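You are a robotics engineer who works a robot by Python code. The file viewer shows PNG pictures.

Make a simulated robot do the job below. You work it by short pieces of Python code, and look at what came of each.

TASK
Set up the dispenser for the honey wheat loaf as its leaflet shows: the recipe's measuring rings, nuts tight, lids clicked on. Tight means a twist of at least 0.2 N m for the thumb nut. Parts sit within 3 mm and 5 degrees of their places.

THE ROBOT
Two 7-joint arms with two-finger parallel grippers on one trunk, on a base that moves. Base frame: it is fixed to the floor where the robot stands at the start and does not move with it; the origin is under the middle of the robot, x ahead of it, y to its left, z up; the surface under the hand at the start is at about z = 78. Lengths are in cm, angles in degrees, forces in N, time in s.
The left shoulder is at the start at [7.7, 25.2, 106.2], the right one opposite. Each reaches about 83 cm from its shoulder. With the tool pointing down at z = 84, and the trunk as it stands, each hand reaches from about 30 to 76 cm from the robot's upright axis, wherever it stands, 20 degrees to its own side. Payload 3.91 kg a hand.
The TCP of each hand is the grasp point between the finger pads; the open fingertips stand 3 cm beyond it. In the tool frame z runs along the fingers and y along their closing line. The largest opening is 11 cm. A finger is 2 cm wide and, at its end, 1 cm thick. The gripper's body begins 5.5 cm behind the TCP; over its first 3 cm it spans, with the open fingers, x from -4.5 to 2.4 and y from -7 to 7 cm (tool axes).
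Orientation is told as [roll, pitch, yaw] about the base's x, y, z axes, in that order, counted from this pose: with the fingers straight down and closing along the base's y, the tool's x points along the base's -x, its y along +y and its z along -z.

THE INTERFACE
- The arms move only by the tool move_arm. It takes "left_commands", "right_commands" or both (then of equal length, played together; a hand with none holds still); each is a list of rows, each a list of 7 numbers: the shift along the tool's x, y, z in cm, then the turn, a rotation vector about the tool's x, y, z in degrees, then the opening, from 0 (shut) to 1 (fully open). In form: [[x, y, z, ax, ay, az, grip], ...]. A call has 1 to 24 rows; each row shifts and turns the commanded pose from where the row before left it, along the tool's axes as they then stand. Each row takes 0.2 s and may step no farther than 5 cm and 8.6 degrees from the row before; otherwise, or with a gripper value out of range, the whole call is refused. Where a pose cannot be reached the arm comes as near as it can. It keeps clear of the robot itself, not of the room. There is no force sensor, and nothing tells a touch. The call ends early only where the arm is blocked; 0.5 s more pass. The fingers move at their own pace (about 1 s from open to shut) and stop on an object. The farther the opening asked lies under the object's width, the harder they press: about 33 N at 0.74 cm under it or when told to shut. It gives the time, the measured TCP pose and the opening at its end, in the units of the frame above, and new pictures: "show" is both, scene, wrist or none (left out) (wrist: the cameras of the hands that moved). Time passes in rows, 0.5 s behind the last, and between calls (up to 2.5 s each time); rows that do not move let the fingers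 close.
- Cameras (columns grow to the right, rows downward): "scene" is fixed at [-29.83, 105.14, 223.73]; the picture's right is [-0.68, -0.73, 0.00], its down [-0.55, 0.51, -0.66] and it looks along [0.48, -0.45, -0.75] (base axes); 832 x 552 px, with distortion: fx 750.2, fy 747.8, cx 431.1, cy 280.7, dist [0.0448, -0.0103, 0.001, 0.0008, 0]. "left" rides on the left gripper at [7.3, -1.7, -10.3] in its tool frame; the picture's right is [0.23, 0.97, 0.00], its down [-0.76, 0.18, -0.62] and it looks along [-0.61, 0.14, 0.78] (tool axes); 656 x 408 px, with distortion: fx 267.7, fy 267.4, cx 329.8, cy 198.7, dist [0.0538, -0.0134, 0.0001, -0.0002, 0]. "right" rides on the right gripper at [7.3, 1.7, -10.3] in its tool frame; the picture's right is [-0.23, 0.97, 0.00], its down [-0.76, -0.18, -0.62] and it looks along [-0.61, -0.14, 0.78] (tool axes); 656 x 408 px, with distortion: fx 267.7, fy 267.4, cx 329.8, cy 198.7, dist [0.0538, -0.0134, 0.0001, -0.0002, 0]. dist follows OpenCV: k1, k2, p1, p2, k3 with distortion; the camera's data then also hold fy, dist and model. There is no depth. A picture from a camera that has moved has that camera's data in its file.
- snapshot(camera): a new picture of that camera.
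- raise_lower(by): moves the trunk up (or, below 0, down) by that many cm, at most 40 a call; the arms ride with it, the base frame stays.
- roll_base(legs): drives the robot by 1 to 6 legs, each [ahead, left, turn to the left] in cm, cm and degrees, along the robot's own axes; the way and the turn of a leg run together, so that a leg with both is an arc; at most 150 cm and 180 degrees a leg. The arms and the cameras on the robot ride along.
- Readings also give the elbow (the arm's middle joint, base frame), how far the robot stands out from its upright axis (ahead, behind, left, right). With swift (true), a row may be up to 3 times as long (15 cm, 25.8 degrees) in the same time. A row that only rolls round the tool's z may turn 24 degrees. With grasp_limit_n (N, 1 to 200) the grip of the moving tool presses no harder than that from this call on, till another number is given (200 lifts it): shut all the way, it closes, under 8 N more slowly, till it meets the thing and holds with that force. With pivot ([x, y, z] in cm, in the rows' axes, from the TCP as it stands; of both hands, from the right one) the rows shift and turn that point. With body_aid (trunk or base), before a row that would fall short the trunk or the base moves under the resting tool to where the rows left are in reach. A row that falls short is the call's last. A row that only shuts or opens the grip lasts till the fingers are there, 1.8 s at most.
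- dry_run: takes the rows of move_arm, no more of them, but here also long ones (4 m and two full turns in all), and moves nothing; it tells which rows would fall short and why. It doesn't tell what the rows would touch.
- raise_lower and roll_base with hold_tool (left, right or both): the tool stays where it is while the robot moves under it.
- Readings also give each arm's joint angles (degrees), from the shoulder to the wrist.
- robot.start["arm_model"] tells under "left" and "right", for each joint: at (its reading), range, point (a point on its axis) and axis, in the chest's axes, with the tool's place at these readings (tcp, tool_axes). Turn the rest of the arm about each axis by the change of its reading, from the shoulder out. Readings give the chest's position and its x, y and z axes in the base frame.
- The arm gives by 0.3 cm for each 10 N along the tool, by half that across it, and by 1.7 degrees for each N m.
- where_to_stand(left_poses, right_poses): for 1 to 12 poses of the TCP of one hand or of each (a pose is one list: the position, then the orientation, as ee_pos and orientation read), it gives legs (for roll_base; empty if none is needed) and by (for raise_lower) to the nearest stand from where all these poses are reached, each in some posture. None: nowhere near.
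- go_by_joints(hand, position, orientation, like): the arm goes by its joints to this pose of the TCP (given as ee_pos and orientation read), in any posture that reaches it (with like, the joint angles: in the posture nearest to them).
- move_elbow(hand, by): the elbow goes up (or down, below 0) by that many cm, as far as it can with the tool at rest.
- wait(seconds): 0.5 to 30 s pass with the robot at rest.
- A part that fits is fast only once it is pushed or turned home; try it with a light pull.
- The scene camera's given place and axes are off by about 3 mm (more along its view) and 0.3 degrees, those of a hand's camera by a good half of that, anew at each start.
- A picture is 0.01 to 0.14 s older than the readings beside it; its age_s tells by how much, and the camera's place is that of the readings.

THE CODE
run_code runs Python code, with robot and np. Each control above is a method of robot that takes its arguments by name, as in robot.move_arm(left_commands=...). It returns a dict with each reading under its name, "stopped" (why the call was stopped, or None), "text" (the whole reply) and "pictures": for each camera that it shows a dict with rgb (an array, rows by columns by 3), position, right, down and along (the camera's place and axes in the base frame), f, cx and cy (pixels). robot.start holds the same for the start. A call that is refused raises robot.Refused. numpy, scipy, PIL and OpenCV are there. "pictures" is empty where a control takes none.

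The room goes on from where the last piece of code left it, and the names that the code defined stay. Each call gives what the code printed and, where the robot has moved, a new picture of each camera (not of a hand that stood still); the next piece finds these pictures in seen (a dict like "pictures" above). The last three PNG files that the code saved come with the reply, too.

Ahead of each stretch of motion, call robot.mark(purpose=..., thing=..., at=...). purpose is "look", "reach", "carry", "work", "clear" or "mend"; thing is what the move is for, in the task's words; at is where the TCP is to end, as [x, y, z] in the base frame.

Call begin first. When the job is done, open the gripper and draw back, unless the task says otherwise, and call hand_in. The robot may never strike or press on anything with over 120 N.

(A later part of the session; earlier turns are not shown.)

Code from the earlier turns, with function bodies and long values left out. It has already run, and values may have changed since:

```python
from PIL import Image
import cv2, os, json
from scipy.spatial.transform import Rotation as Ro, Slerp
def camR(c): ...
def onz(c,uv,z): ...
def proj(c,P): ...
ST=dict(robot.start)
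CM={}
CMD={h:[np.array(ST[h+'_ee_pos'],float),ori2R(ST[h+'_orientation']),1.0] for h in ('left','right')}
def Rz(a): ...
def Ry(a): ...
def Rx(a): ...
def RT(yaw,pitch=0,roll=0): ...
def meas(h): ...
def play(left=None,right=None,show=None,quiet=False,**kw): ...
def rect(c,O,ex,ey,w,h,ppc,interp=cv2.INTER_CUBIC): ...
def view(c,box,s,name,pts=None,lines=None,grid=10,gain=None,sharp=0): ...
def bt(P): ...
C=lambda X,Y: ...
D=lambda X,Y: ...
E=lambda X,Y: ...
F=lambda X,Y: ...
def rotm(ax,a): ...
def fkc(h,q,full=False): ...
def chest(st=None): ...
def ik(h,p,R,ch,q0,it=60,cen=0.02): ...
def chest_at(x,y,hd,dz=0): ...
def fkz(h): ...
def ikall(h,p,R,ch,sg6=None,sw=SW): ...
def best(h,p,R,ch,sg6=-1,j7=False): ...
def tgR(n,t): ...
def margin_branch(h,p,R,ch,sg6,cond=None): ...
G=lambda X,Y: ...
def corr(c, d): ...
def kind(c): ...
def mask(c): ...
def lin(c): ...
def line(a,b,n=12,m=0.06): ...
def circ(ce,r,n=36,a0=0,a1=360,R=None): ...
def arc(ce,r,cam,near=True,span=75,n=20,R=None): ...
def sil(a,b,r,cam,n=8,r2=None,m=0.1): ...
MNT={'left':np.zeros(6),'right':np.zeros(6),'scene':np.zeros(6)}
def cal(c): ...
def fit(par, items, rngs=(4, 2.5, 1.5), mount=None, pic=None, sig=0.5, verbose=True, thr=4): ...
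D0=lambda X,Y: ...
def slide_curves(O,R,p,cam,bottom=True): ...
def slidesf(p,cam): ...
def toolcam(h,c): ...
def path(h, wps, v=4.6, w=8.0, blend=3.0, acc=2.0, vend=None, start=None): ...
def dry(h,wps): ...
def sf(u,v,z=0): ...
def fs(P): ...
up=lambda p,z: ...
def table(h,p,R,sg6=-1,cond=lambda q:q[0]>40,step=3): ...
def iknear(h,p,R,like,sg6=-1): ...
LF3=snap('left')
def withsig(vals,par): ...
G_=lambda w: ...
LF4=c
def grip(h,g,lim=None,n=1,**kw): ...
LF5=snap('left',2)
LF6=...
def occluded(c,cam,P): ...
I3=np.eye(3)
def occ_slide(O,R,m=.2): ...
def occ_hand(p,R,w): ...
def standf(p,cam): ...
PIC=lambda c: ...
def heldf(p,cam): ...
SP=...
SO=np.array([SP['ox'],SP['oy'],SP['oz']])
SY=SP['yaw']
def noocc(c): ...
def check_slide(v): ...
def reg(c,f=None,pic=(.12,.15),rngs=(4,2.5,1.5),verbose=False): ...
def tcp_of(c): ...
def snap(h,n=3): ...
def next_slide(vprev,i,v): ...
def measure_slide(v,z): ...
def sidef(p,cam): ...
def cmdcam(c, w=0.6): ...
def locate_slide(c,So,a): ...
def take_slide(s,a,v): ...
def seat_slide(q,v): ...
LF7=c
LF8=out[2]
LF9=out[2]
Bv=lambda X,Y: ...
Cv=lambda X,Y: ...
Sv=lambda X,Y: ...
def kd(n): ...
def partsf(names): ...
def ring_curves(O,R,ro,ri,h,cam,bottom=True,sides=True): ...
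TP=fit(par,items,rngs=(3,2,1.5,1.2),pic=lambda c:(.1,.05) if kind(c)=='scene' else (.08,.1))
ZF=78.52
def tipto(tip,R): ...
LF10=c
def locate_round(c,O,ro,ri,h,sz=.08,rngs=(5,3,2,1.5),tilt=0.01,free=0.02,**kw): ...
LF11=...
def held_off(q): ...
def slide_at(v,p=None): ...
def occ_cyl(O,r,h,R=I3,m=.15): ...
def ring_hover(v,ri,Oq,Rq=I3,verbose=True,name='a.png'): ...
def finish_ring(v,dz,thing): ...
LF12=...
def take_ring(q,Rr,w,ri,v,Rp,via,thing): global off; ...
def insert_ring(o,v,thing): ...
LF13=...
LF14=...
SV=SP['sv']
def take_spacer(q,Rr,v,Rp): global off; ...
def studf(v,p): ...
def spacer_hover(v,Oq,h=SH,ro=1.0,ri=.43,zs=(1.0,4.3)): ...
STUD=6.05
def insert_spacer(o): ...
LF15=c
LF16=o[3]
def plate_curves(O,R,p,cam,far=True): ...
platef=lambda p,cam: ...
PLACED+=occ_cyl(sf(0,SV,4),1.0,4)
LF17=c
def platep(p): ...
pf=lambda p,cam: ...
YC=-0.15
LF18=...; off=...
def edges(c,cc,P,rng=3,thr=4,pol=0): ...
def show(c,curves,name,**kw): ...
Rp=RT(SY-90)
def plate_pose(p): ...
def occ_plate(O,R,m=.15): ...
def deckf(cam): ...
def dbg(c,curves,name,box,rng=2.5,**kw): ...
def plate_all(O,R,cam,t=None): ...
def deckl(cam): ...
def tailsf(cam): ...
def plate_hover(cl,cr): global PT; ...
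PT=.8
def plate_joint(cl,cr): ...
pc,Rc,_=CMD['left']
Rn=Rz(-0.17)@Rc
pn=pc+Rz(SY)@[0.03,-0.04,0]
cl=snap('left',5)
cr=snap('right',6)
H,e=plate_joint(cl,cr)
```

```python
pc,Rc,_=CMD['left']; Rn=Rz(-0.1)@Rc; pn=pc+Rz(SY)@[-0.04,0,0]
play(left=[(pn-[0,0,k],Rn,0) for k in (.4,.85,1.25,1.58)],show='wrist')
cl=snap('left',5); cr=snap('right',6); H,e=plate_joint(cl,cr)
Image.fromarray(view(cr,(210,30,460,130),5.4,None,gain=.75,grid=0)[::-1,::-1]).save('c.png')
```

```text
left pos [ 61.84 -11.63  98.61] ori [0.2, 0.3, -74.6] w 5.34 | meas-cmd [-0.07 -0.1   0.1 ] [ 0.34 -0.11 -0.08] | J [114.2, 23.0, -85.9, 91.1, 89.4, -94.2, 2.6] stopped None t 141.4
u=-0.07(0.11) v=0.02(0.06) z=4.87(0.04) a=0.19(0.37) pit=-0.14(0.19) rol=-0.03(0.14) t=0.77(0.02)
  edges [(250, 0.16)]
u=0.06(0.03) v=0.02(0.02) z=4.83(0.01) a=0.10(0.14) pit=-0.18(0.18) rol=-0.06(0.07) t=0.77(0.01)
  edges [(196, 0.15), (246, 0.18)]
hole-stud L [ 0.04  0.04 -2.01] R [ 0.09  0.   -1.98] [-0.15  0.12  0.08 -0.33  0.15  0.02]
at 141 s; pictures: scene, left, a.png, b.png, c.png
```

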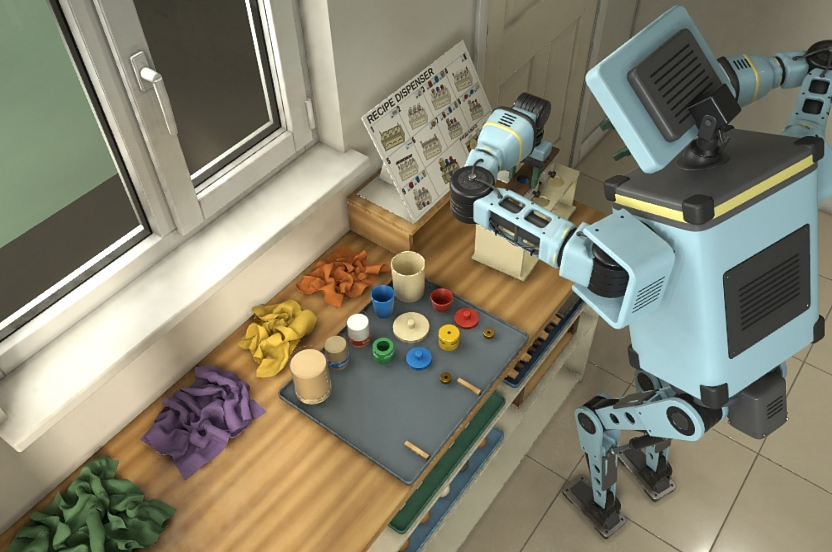

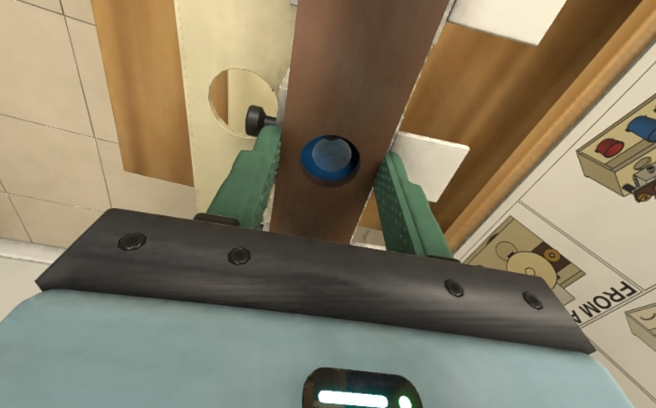

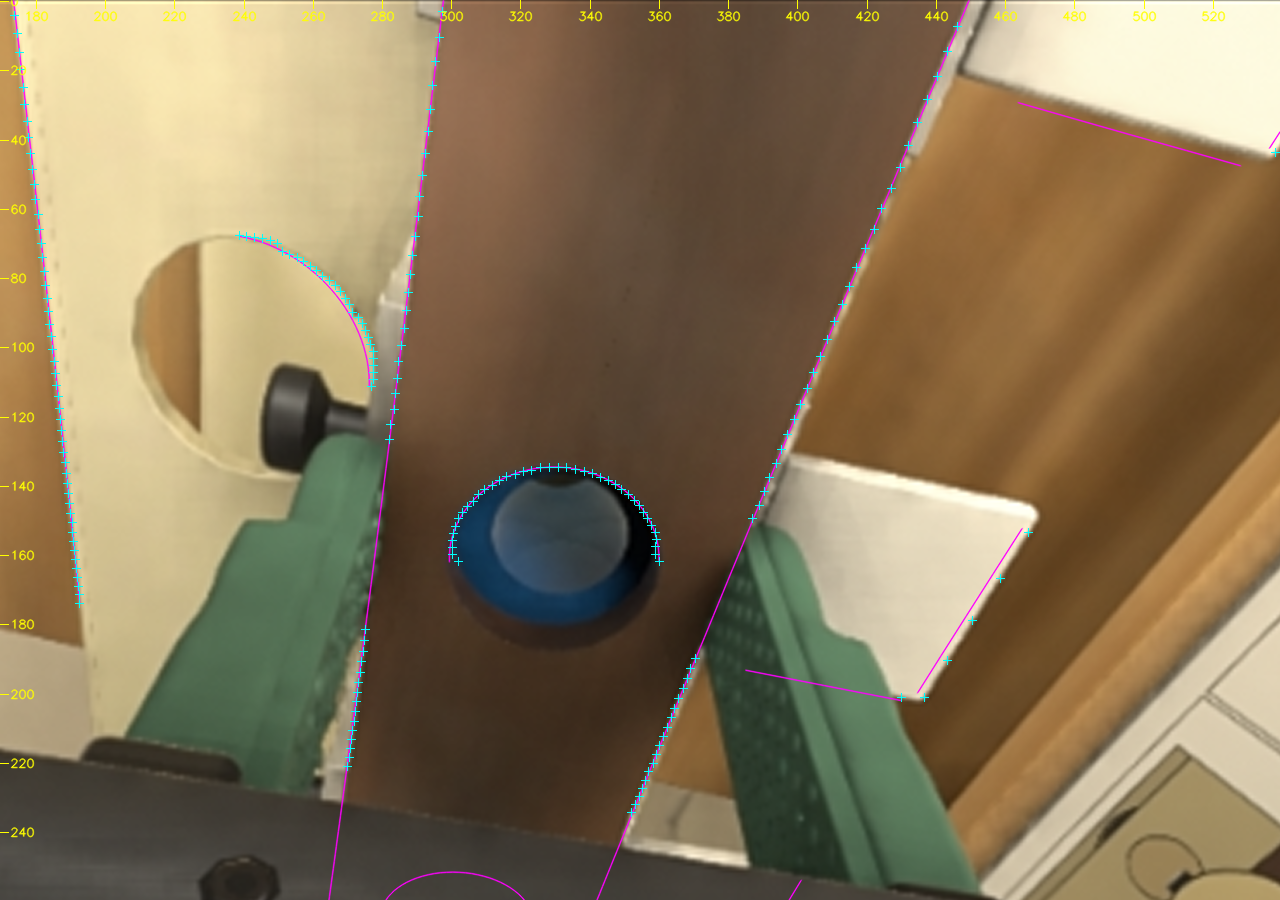

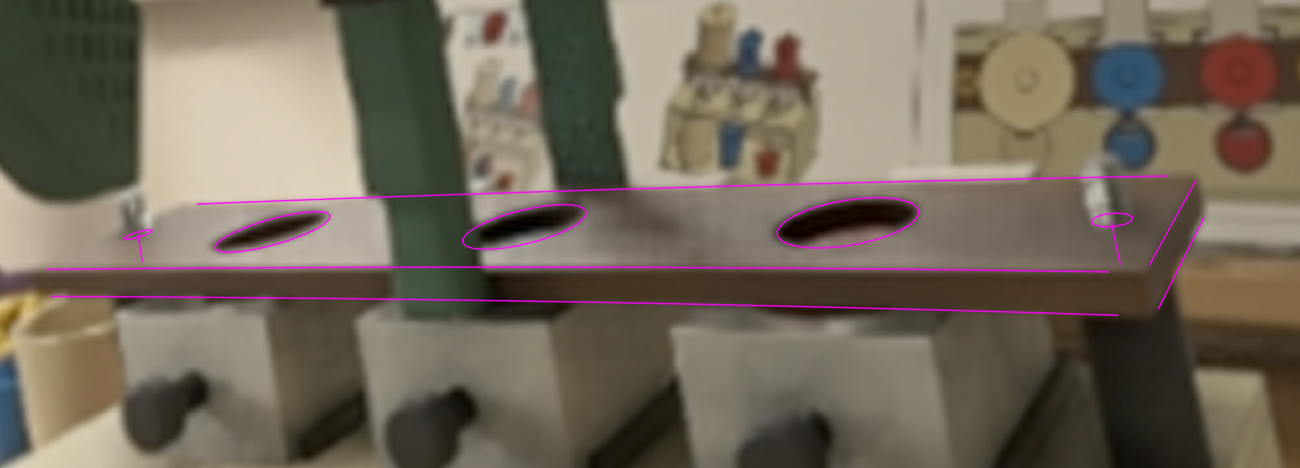

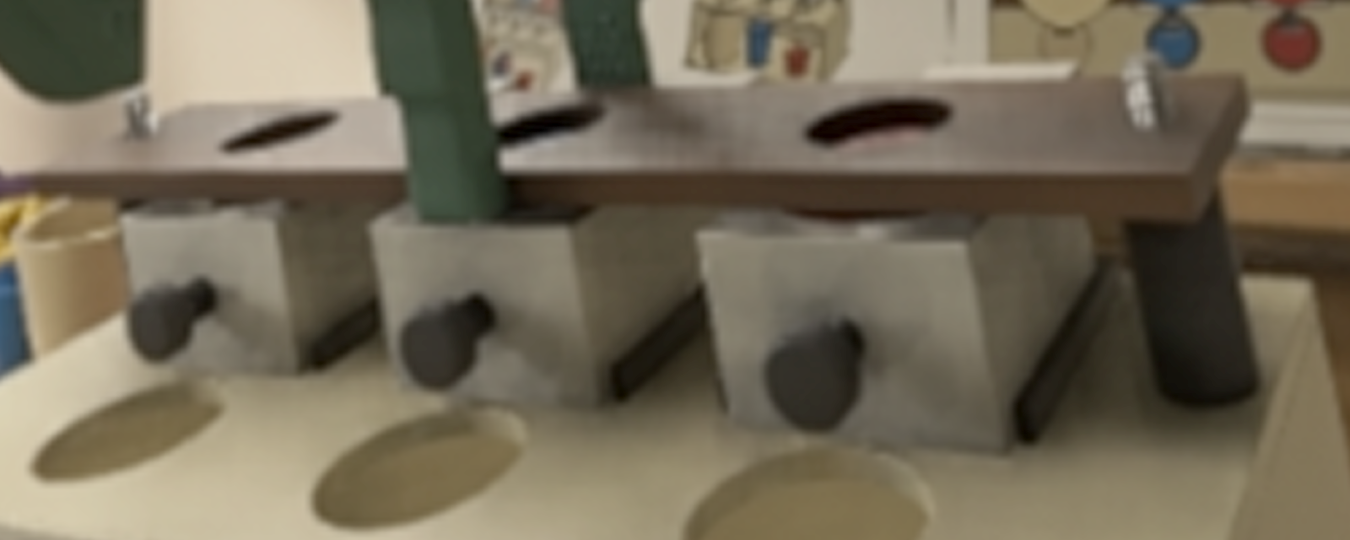

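```python
PT=.8; PZ=4.8; PLACED+=occ_plate(sf(0,0,PZ),Rz(SY))
pc,Rc,_=CMD['left']
robot.mark(purpose='clear',thing='top plate',at=(pc+[0,0,6]).tolist())
grip('left',G_(6.6),quiet=True)
NH=1.1; n1=np.array([TP['nut1x'],TP['nut1y'],ZF+NH]); Rr=RT(11+20); pg=n1-Rr@np.array([0,YC,3-(NH-.2)]); ph=pg+[0,0,3.2]
robot.mark(purpose='reach',thing='first thumb nut',at=pg.tolist())
play(left=path('left',[(up(pc,104),Rc),(bt([53,2,103]),RT(-25),G_(4.0)),(ph+bt([1,-3,6]),Rr),(ph+[0,0,2],Rr),(ph,Rr,None,2.0)],blend=2.0),show='wrist')
c=snap('left'); cmdcam(c,1.0); LF19=c
def nut_curves(O,R,p,cam,h=None):
    a=np.radians(p['ph']+30*np.arange(13)); V=np.c_[np.cos(a),np.sin(a),0*a]*p['ro']
    L=[line(V[i],V[i+1],4,.2) for i in range(12)]+[circ((0,0,0),p['ri'],20)]
    return [k@R.T+O for k in L]
nutf=lambda p,cam:nut_curves(np.array([p['x'],p['y'],p['z']]),I3,p,cam)
q,H,f=locate_round(c,n1,1.33,.42,NH,free=.05,sides=False,bottom=False); print(q-n1)
show(c,f(H,cal(c)['position']),'a.png',pad=25); view(c,(290,80,380,170),10,'b.png');
```

```text
left pos [39.11 37.07 85.06] ori [0.1, 0.2, 30.7] w 4.01 | meas-cmd [-0.02  0.    0.14] [-0.02  0.22 -0.3 ] | J [105.0, 115.8, -107.0, 127.4, 77.2, -67.1, 53.4] stopped None t 146.1
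x=39.33(0.03) y=36.90(0.03) z=79.62(0.08) ro=1.30(0.01) ri=0.43(0.01) pit=-0.00(0.01) rol=-0.00(0.01)
  edges [(64, 0.24)]
[ 0.12 -0.04 -0.  ]
at 146 s; pictures: scene, left, a.png, b.png
```

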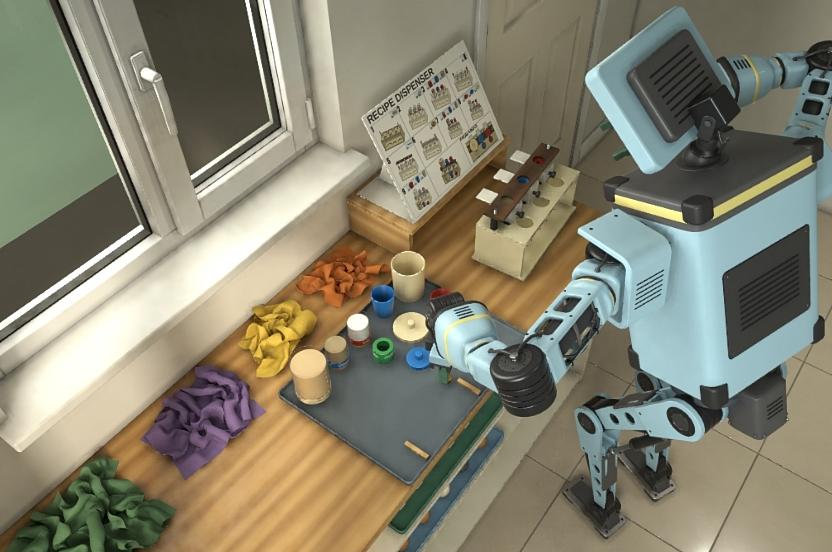

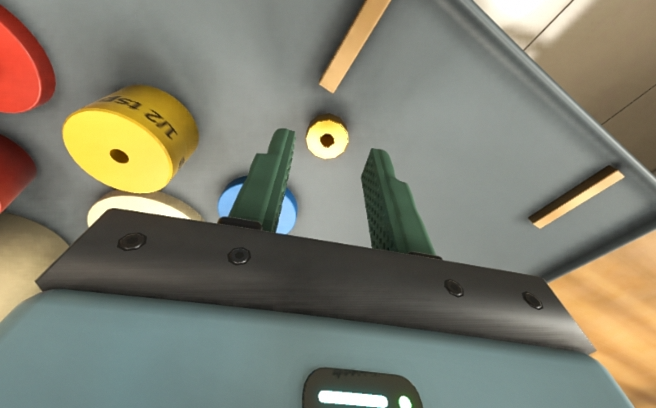

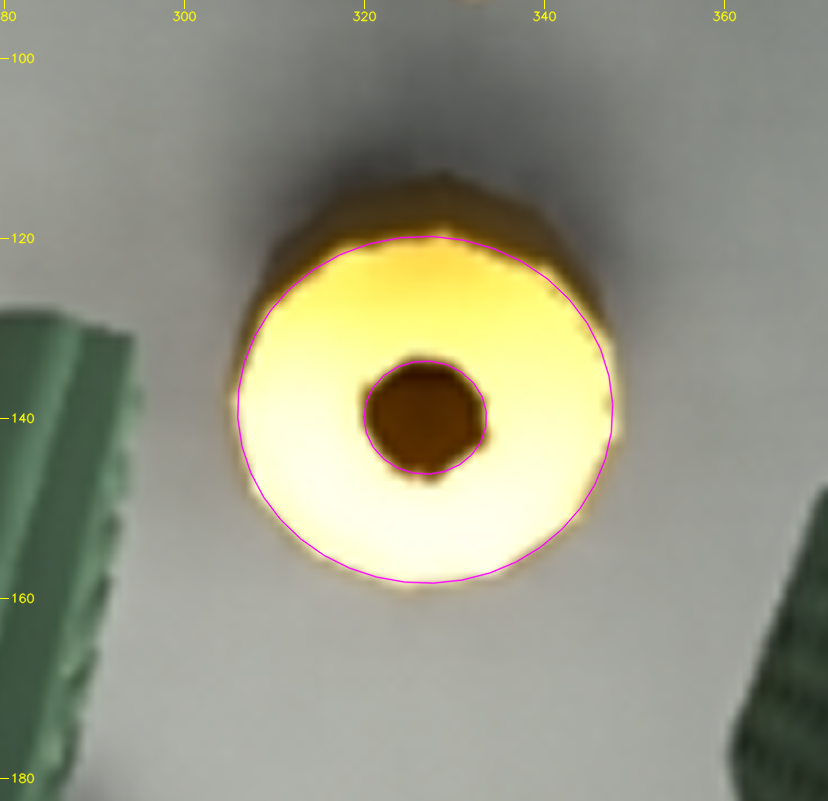

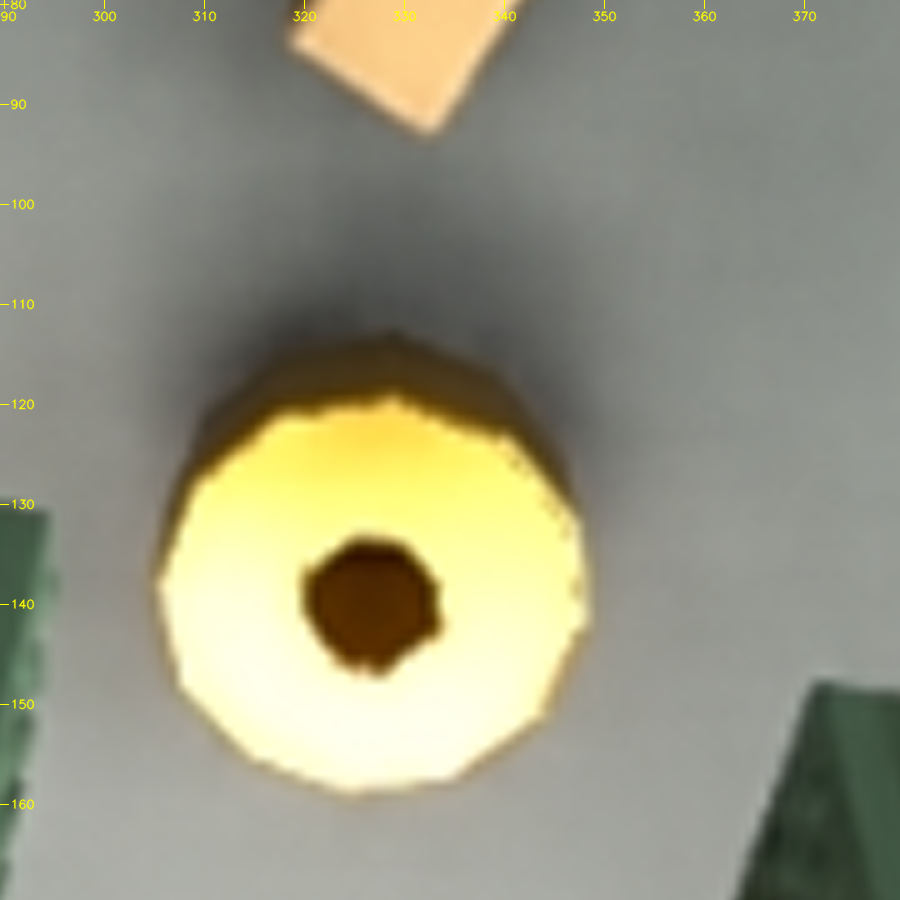

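```python
def toolc(c):
    # the camera in the tool's axes, with the calibration in use
    o=dict(c); cc=cal(c); p,R=c['cmd'][0],c['cmd'][1]
    o['position']=R.T@(cc['position']-p); W=camR(cc)@R; o['right'],o['down'],o['along']=W; return o
t3=toolc(LF19); print(t3['position'],camR(t3).round(3))
# typical orientation of the camera in the tool, over several pictures
rv=[Ro.from_matrix(camR(c).T@CM['left'][1]@c['cmd'][1].T).as_rotvec(degrees=True)@c['cmd'][1] for c in (LF4,LF5,LF6,LF7,LF8,LF9,LF10,LF11,LF12,LF13,LF14,LF15,LF16,LF17,LF18,LF19)]
print(np.mean(rv,0),np.std(rv,0))
tp=[c['cmd'][1].T@(c['position']-c['cmd'][0]) for c in (LF4,LF5,LF6,LF7,LF8,LF9,LF10,LF11,LF12,LF13,LF14,LF15,LF16,LF17,LF18,LF19)]; print(np.mean(tp,0),np.std(tp,0))
Mt=CM['left'][1]@Ro.from_rotvec(np.mean(rv,0),degrees=True).as_matrix().T
tcn=dict(LF3); tcn['position']=np.array([7.3,-1.75,-10.3]); tcn['right'],tcn['down'],tcn['along']=Mt; tcn.pop('d',None); tcn=corr(tcn,MNT['left']); print(tcn['position'])
ims=[]
for src,y in ((LF3,5.5+YC),(LF3,-5.5+YC)):
    tcn['rgb']=src['rgb']; im=rect(tcn,(-2.5,y,-4),np.array([1.,0,0]),np.array([0,0,1.]),5,8,110); im=np.clip(255*(im/255.)**0.7,0,255).astype(np.uint8).copy()
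    for x in (-1,0,1): cv2.line(im,(int((x+2.5)*110),0),(int((x+2.5)*110),880),(255,255,0),1)
    for z in (0,3): cv2.line(im,(0,int((z+4)*110)),(550,int((z+4)*110)),(255,255,0),1)
    ims.append(im)
Image.fromarray(np.hstack(ims)).save('a.png')
```

```text
[  7.3   -1.8  -10.16] [[ 0.22  0.97 -0.  ]
 [-0.77  0.17 -0.62]
 [-0.6   0.14  0.78]]
[-0.09  0.1  -0.09] [0.08 0.13 0.13]
[  7.3   -1.7  -10.35] [0.07 0.09 0.11]
[  7.3   -1.8  -10.16]
at 146 s; pictures: a.png
```

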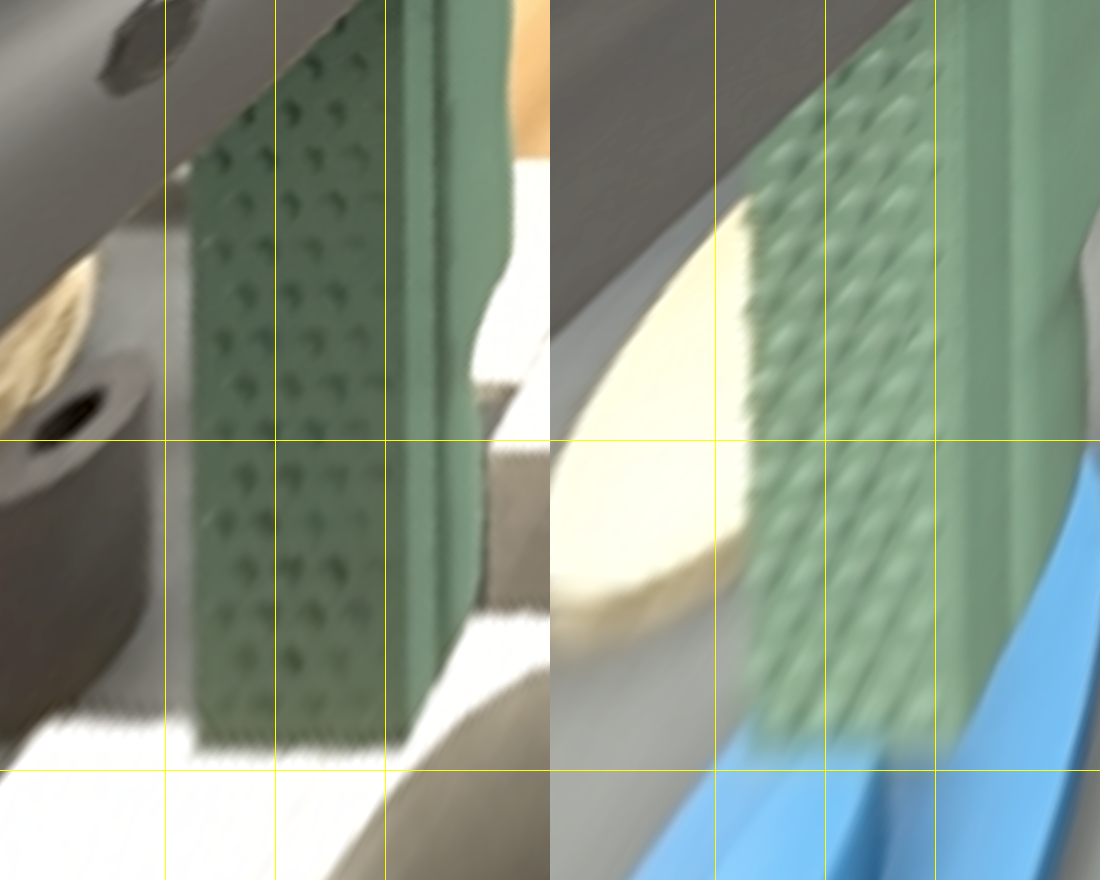

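```python
XC=0.05
def take_nut(q,Rr,v,yw,via):
    global off,Rp
    pg=np.r_[q[:2],79.62]-Rr@np.array([XC,YC,3-(NH-.22)])
    play(left=path('left',[(pg+[0,0,1.5],Rr,G_(3.8),1.3),(pg,Rr,G_(3.8),.9)],blend=.4,acc=.7))
    if abs(meas('left')[0][2]-pg[2])>0.3: return
    grip('left',0,lim=18)
    if not 2.3<ST['left_width']<2.8: return
    c=snap('left'); cmdcam(c,1.0)
    q2,H,f=locate_round(c,np.r_[q[:2],79.62],1.30,.43,NH,free=.02,sides=False,bottom=False); off=held_off(q2); print('off',off)
    Rp=RT(SY+yw); hv=sf(0.15,v+.15,STUD+2.6+NH)-Rp@(off-[0,YC,0])
    robot.mark(purpose='carry',thing='thumb nut onto its stud',at=(hv-[0,0,2.8]).tolist())
    play(left=path('left',[(pg+[0,0,3],Rr,0,3.5)]+via+[(hv+[0,0,2.5]+bt([-.3,1,0]),Rp),(hv,Rp,0,2.0)],blend=2.0),show='wrist')
    return True
Rp=RT(SY+68)
print(dry('left',[(bt([52,10,102]),RT(60)),(sf(0,-SV,12),Rp),(sf(0,-SV,8.5),Rp),(sf(0,-SV,8.5),RT(SY-40)),(sf(0,-SV,8.5),RT(SY-150)),(sf(0,-SV,8.5),RT(SY-255))]))
if take_nut(q,Rr,-SV,68,[(bt([49,20,95]),RT(45)),(sf(-2,12,14),RT(65))]):
    cl=snap('left',5); cr=snap('right',6)
    view(cl,(240,50,420,230),5,'a.png'); Image.fromarray(view(cr,(200,60,320,180),7,None,gain=.75,grid=0)[::-1,::-1]).save('b.png')
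```

```text
every row is in reach
left pos [39.3  37.05 81.92] ori [0.1, 0.2, 30.7] w 3.83 | meas-cmd [ 0.01 -0.    0.18] [-0.02  0.22 -0.3 ] | J [103.2, 112.4, -111.6, 124.7, 74.1, -61.3, 55.3] stopped None t 147.2
left pos [39.17 37.04 81.84] ori [0.2, 0.2, 31.1] w 2.61 | meas-cmd [-0.12 -0.01  0.1 ] [0.07 0.27 0.1 ] | J [103.1, 112.6, -111.5, 124.8, 74.0, -61.2, 55.6] stopped None t 148.3
x=39.29(0.03) y=36.98(0.03) z=79.60(0.07) ro=1.28(0.01) ri=0.43(0.01) pit=0.00(0.01) rol=-0.00(0.01)
  edges [(60, 0.26)]
off [ 0.04 -0.07  2.14]
left pos [ 65.74 -25.62 103.53] ori [-0.1, 0.3, 83.1] w 2.61 | meas-cmd [-0.13  0.1   0.01] [-0.31 -0.06 -0.33] | J [121.4, -6.0, -87.7, 49.9, 94.1, -95.2, 148.4] stopped None t 152.8
at 153 s; pictures: scene, left, a.png, b.png
```

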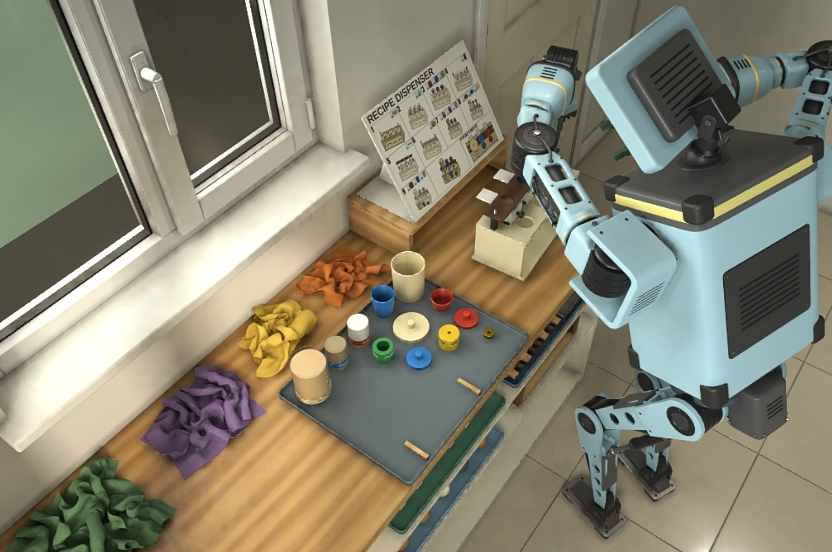

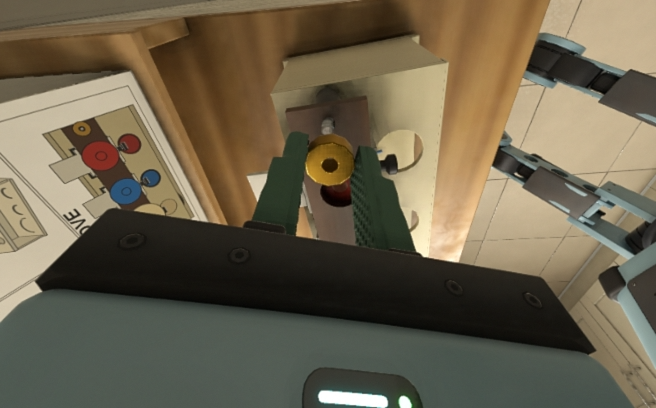

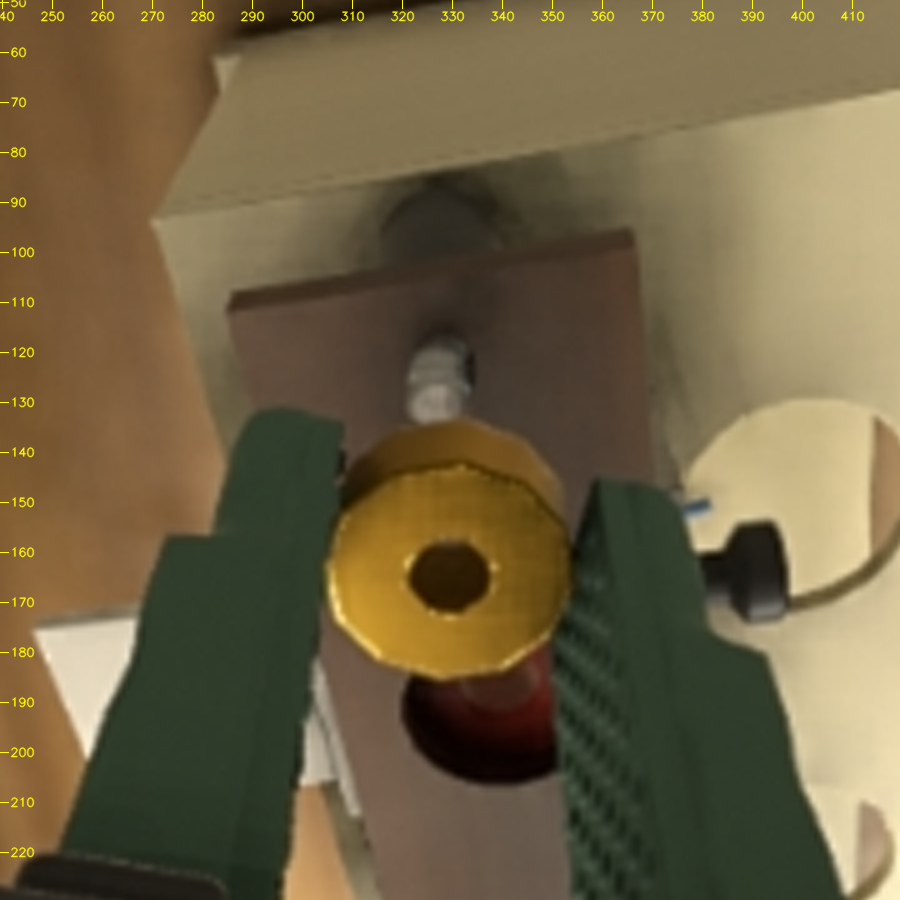

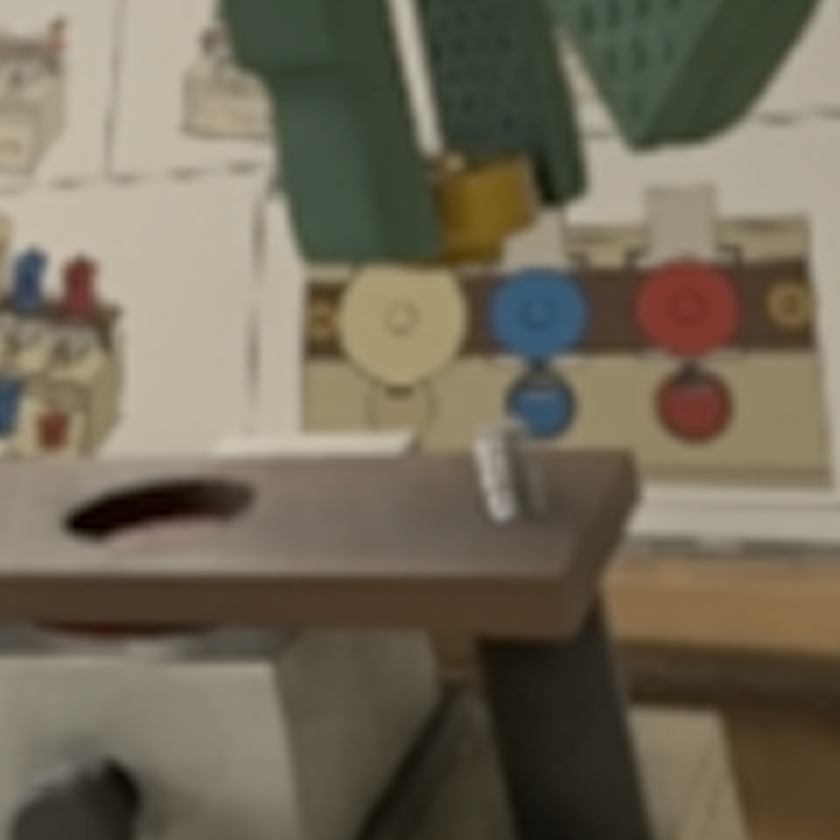

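```python
PLp=dict(u=0.03,v=0.02,z=PZ,a=0.05,pit=0,rol=0)
def topf(cam):
    O,R=plate_pose(PLp); cl_=fs(cam); w,l=2.7,16.0; L=[]
    for s in (1,-1):
        zz=-PT if s*cl_[0]>2.7 else 0
        L.append(line((s*w,-l,zz),(s*w,l,zz),80,.02))
        zz=-PT if s*cl_[1]>16 else 0
        L.append(line((-w,s*l,zz),(w,s*l,zz),14))
    for k in (1,0,-1): L.append(arc(np.array((0,9.*k,0)),1.61,cl_-[0,0,PZ],True,80,16))
    return [k@R.T+O for k in L]
def scenef(cam): return standf(SP,cam)+topf(cam)
def nut_hover(cl,cr,v,z0=None):
    pc,Rc,_=CMD['left']; cmdcam(cl,.6); O=pc+Rc@off; hand=occ_hand(pc,Rc,2.8)
    for c in (cl,cr): c['occ']=[o_ for o_ in PLACED if not(o_[0]=='box' and o_[4][1]>15)]+occ_plate(sf(0,0,PZ),Rz(SY),-.08)+hand+occ_cyl(O,1.35,NH)
    fit({},[(cl,lambda p,cam:scenef(cam))],rngs=(5,3,2,1.5),pic=(.15,.15)); fit({},[(cr,lambda p,cam:scenef(cam))],rngs=(3,2,1.5),pic=(.15,.15)); print(cl['d'],cr['d'])
    def fR(p,cam):
        R=Rz(SY)@Ry(p['pit'])@Rx(p['rol']); Q=sf(p['u'],p['v'],p['z'])
        if np.linalg.norm((cam-O)[:2])>20: return sil(Q,Q-R[:,2]*NH,1.33,cam,5)+[arc(Q-R[:,2]*NH,1.33,cam,True,70,12,R)]
        return [circ(Q,p['ro'],48,R=R),circ(Q,.43,24,R=R),arc(Q-R[:,2]*NH,1.32,cam,True,50,16,R)]
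    q=fs(O); a_,b_=dict(cl,occ=[]),dict(cr,occ=hand)
    B_=fit(dict(u=(q[0],.3),v=(q[1],.3),z=(q[2],.15),ro=(1.29,.02),pit=(0,.5),rol=(0,.5)),[(a_,fR),(b_,fR)],rngs=(4,2.5,1.5))
    top=[circ(sf(0,v,STUD),.3,16),circ(sf(0,v,PZ),.4,16)]; x,y=proj(cal(cr),sf(0,v,STUD+1)).astype(int)
    a=show(cl,top+scenef(cal(cl)['position'])+fR(B_,cal(cl)['position']),None,s=5,box=(260,70,400,210)); b=show(cr,top+fR(B_,cal(cr)['position']),None,s=7,box=(x-40,y-50,x+40,y+50),grid=0,gain=.7)
    Image.fromarray(np.hstack([a,b[::-1,::-1]])).save('a.png'); e=np.array([B_['u'],B_['v']-v,B_['z']-NH-STUD]); print('nut bottom - stud top',e); return e
e=nut_hover(cl,cr,-SV)
```

```text
edges [(60, 0.31)]

  edges [(282, 0.26)]
[ 0.09 -0.05  0.12  0.   -0.02 -0.01] [-0.06 -0.07  0.03  0.06 -0.11  0.08]
u=0.01(0.01) v=-14.52(0.03) z=9.72(0.05) ro=1.29(0.01) pit=0.00(0.48) rol=0.07(0.47)
  edges [(77, 0.25), (4, 0.2)]
nut bottom - stud top [0.01 0.26 2.57]
at 153 s; pictures: a.png
```

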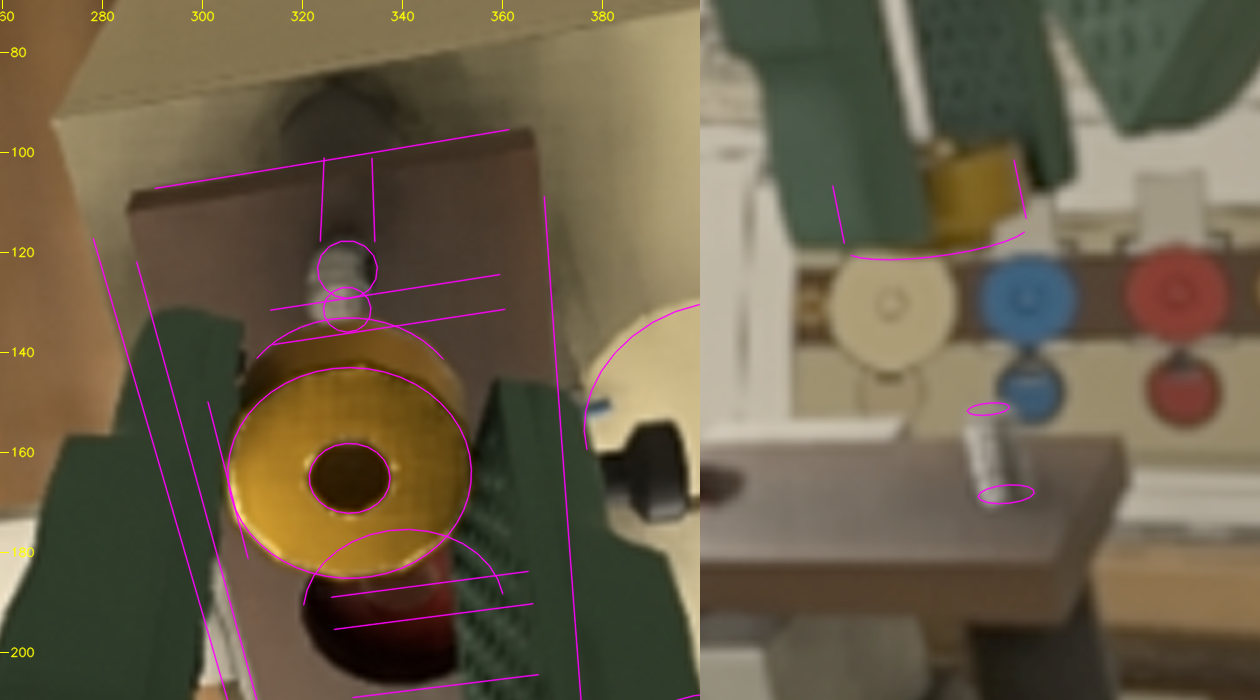

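```python
def endf(cam,v):
    O,R=plate_pose(PLp); cl_=fs(cam); w,l=2.7,16.0; L=[]; sg=np.sign(v)
    for s in (1,-1):
        L.append(line((s*w,sg*l,0),(s*w,sg*6,0),40,.02))
    L.append(line((-w,sg*l,0),(w,sg*l,0),24))
    if sg*cl_[1]>17: L.append(line((-w,sg*l,-PT),(w,sg*l,-PT),24))
    L.append(circ((0,9.*sg,0),1.61,40))
    L=[k@R.T+O for k in L]
    L.append(line(sf(-9,sg*SP['dw'],0),sf(4.4,sg*SP['dw'],0),30)); L.append(line(sf(SP['df']-.03,sg*16,0),sf(SP['df']-.03,-sg*4,0),40)); L.append(line(sf(SP['db'],sg*16,0),sf(SP['db'],sg*11,0),12))
    return L
cl2=dict(cl); cl2['occ']=occ_hand(*CMD['left'][:2],2.6)+occ_cyl(CMD['left'][0]+CMD['left'][1]@off,1.35,NH,m=.1); cmdcam(cl2,.6)
fit({},[(cl2,lambda p,cam:endf(cam,-SV))],rngs=(4,2.5,1.5,1.2),pic=(.2,.15),thr=2.5); print(cl2['d'])
dbg(cl2,endf(cal(cl2)['position'],-SV)+[circ(sf(0,-SV,STUD),.3,16),circ(sf(0,-SV,PZ),.4,16)],'a.png',box=(255,50,465,220),rng=1.5,gain=.8)
view(cl,(305,105,355,155),16,'b.png',gain=.8,grid=5);
```

```text
edges [(162, 0.2)]
[ 0.11 -0.08  0.08 -0.14 -0.05  0.03]
at 153 s; pictures: a.png, b.png
```

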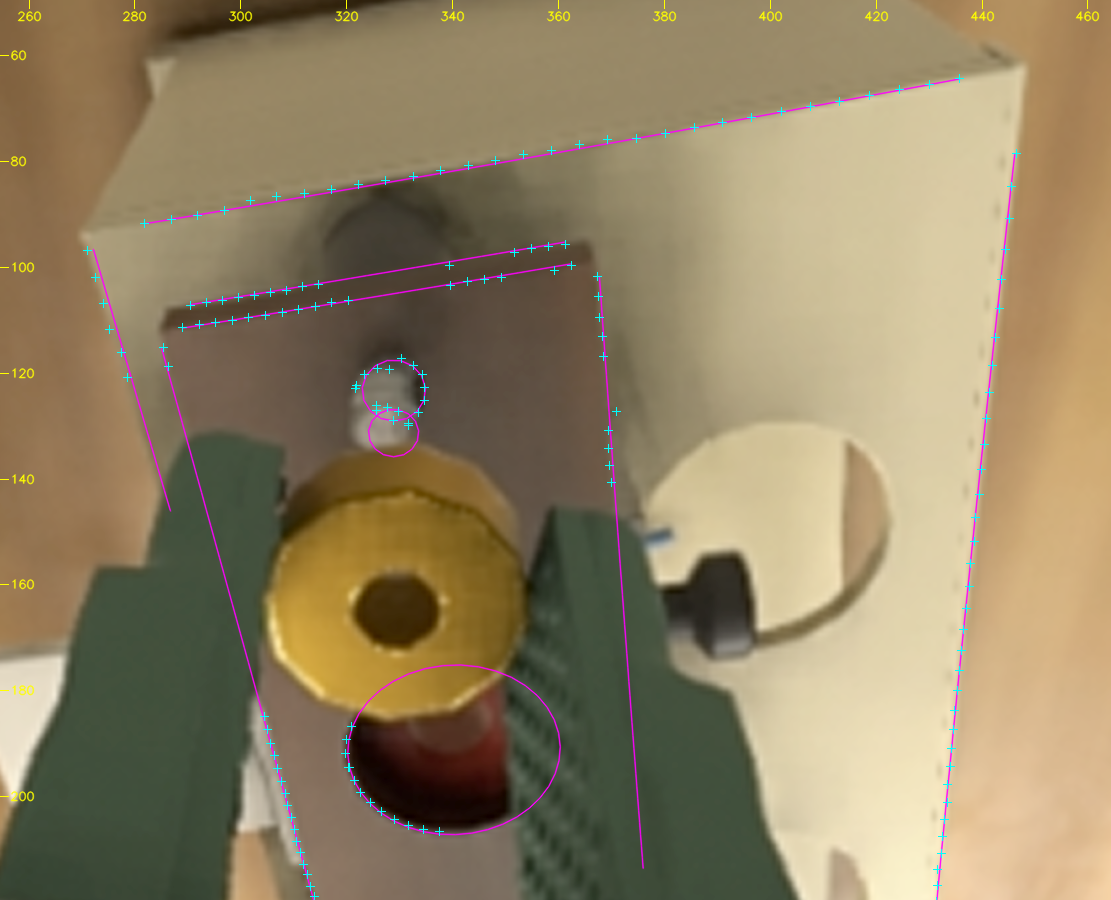

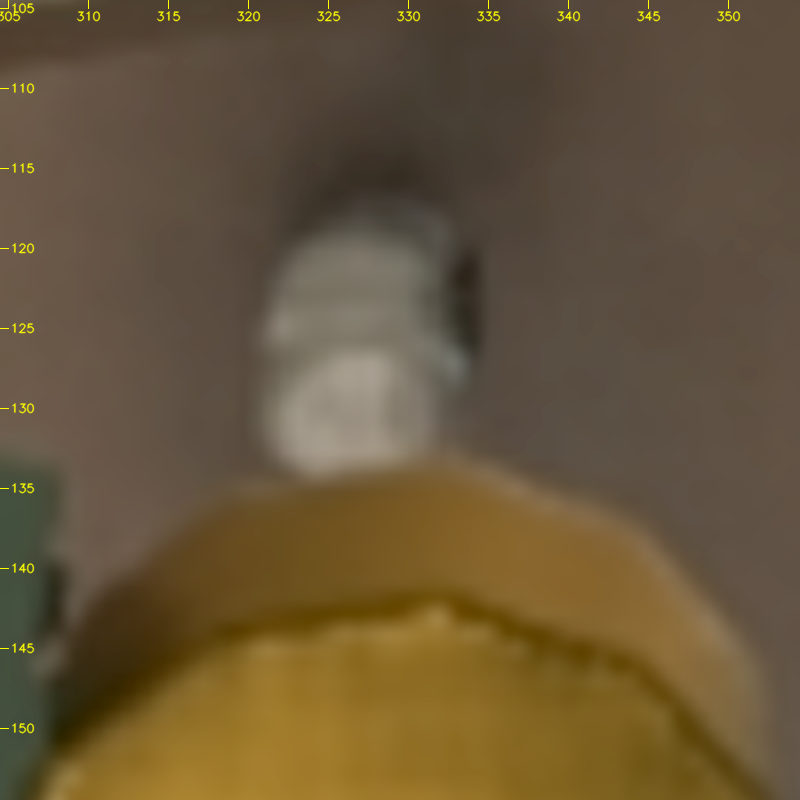

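```python
print('stud top in the stand frame',fs(onz(cal(cl2),(327.2,131.0),SO[2]+6.0)),'nut',[fs(onz(cal(cl2),(329.4,165.3),SO[2]+z)) for z in (9.6,9.75,9.9)],'tcp',fs(CMD['left'][0]))
pc,Rc,_=CMD['left']; pn=pc+Rz(SY)@[0.08,-0.17,-2.15]
play(left=path('left',[(pn,Rc,0,1.2)],acc=.7),show='wrist')
cl=snap('left',5); cr=snap('right',8)
def nut_close(cl,cr,v):
    pc,Rc,_=CMD['left']; O=pc+Rc@off; cmdcam(cl,.6); cl['occ']=occ_hand(pc,Rc,2.6)+occ_cyl(O,1.35,NH,m=.1)
    fit({},[(cl,lambda p,cam:endf(cam,v))],rngs=(4,2.5,1.5,1.2),pic=(.2,.15),thr=2.5); print(cl['d'])
    cr['occ']=[o_ for o_ in PLACED if not(o_[0]=='box' and o_[4][1]>15)]+occ_plate(sf(0,0,PZ),Rz(SY),-.08)+cl['occ']
    pfq=lambda p,cam:plate_all(*plate_pose(PLp),cam,.77)+standf(SP,cam)
    fit({},[(cr,pfq)],rngs=(3,2,1.5),pic=(.15,.15)); print(cr['d'])
    def fR(p,cam):
        R=Rz(SY); Q=sf(p['u'],p['v'],p['z'])
        if np.linalg.norm((cam-O)[:2])>20: return sil(Q,Q-R[:,2]*NH,1.33,cam,5)+[arc(Q-R[:,2]*NH,1.33,cam,True,70,12,R),circ(Q,1.3)]
        return [circ(Q,p['ro'],48,R=R),circ(Q,.43,24,R=R),arc(Q-R[:,2]*NH,1.32,cam,True,50,16,R)]
    q=fs(O); B_=fit(dict(u=(q[0],.3),v=(q[1],.3),z=(q[2],.1),ro=(1.29,.02)),[(noocc(cl),fR)],rngs=(4,2.5,1.5))
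    top=[circ(sf(0,v,6.0),.39,16),circ(sf(0,v,PZ),.39,16)]; x,y=proj(cal(cr),sf(0,v,STUD+.5)).astype(int)
    a=show(cl,top+endf(cal(cl)['position'],v)+fR(B_,cal(cl)['position']),None,s=5,box=(260,80,400,210)); b=show(cr,top+fR(B_,cal(cr)['position']),None,s=10,box=(x-30,y-30,x+30,y+35),grid=0,gain=.7)
    Image.fromarray(np.hstack([a,b[::-1,::-1]])).save('a.png'); Image.fromarray(view(cr,(x-30,y-30,x+30,y+35),13,None,grid=0,gain=.7)[::-1,::-1]).save('b.png')
    e=np.array([B_['u'],B_['v']-v,B_['z']-NH-STUD]); print('nut bottom - stud top',e,'tcp',fs(pc)); return e
e=nut_close(cl,cr,-SV)
```

```text
stud top in the stand frame [  0.1 -14.8   6. ] nut [array([  0.02, -14.45,   9.6 ]), array([  0.  , -14.54,   9.75]), array([ -0.01, -14.63,   9.9 ])] tcp [  0.24 -14.63  11.89]
left pos [ 65.94 -25.73 101.29] ori [0.0, 0.3, 83.1] w 2.61 | meas-cmd [-0.06  0.13 -0.08] [-0.3   0.04 -0.33] | J [119.3, -6.2, -88.3, 49.7, 92.7, -93.6, 148.3] stopped None t 153.5

  edges [(147, 0.19)]
[ 0.18 -0.04  0.14 -0.17 -0.07  0.03]

  edges [(364, 0.15)]
[-0.04 -0.06  0.03  0.06 -0.12  0.07]
u=0.15(0.01) v=-14.71(0.04) z=7.58(0.07) ro=1.29(0.01)
  edges [(78, 0.24)]
nut bottom - stud top [0.15 0.07 0.43] tcp [  0.32 -14.8    9.74]
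at 154 s; pictures: scene, left, a.png, b.png
```

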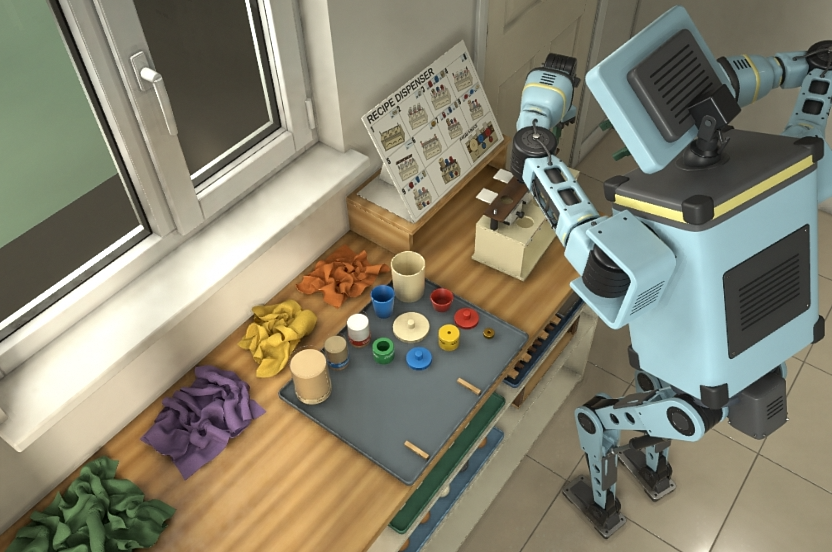

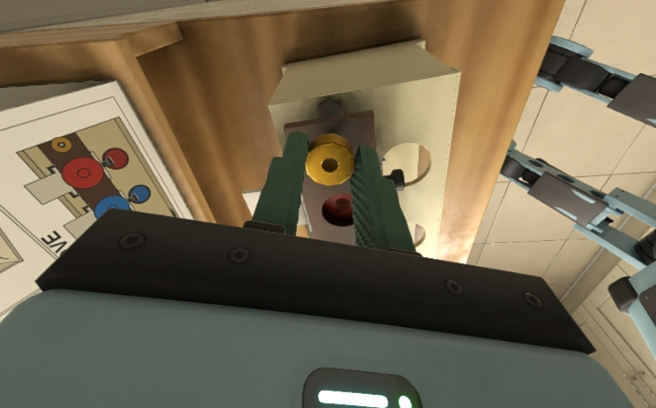

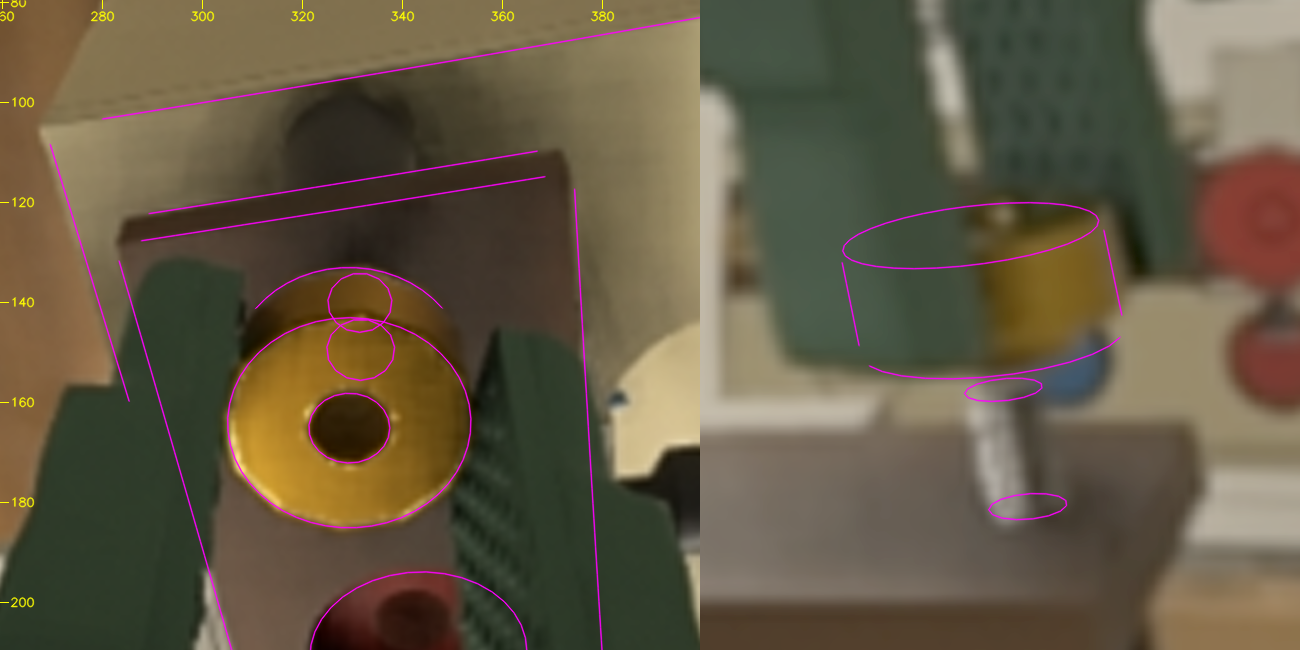

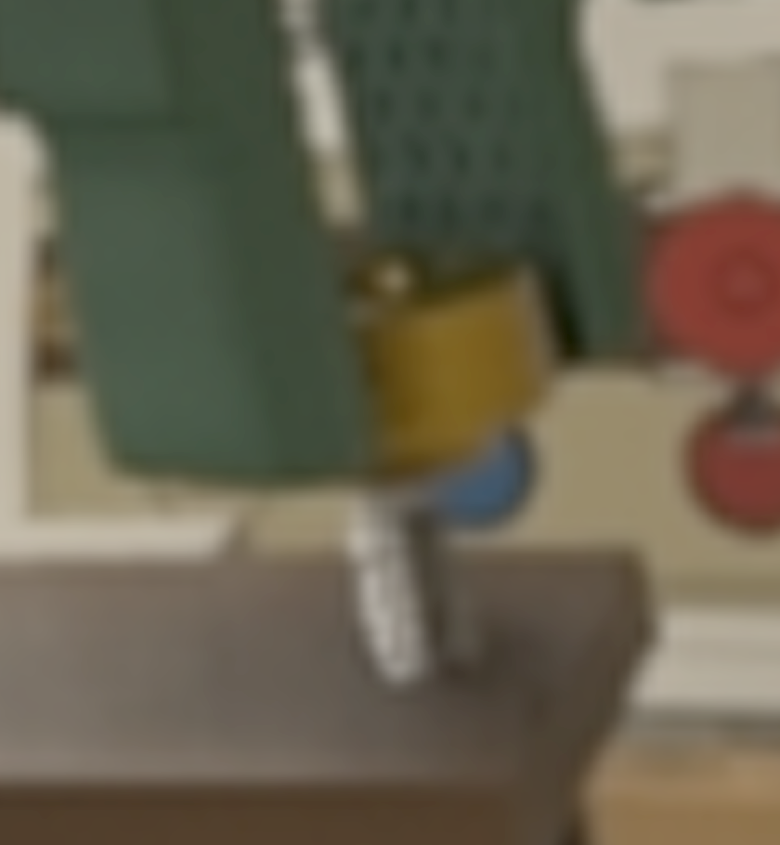

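```python
pc,Rc,_=CMD['left']; pn=pc+Rz(SY)@[-0.04,0,0]
robot.mark(purpose='work',thing='thumb nut, screwing it onto the right stud',at=sf(0,-SV,8.0).tolist())
play(left=[(pn-[0,0,k],Rc,0) for k in (.3,.6,.85,1.05)],show='wrist')
cl=snap('left',5); cr=snap('right',8); e=nut_close(cl,cr,-SV)
```

```text
left pos [ 65.87 -25.81 100.32] ori [0.0, 0.3, 83.1] w 2.61 | meas-cmd [-0.09  0.06 -0.  ] [-0.3   0.04 -0.33] | J [118.4, -6.1, -88.6, 50.0, 92.1, -92.9, 148.4] stopped None t 154.5

  edges [(113, 0.23)]
[ 0.02 -0.04  0.14 -0.13 -0.08  0.05]

  edges [(351, 0.16)]
[-0.04 -0.05  0.02  0.06 -0.11  0.07]
u=0.15(0.01) v=-14.69(0.04) z=6.57(0.07) ro=1.30(0.01)
  edges [(77, 0.2)]
nut bottom - stud top [ 0.15  0.09 -0.58] tcp [  0.28 -14.8    8.69]
at 155 s; pictures: scene, left, a.png, b.png
```

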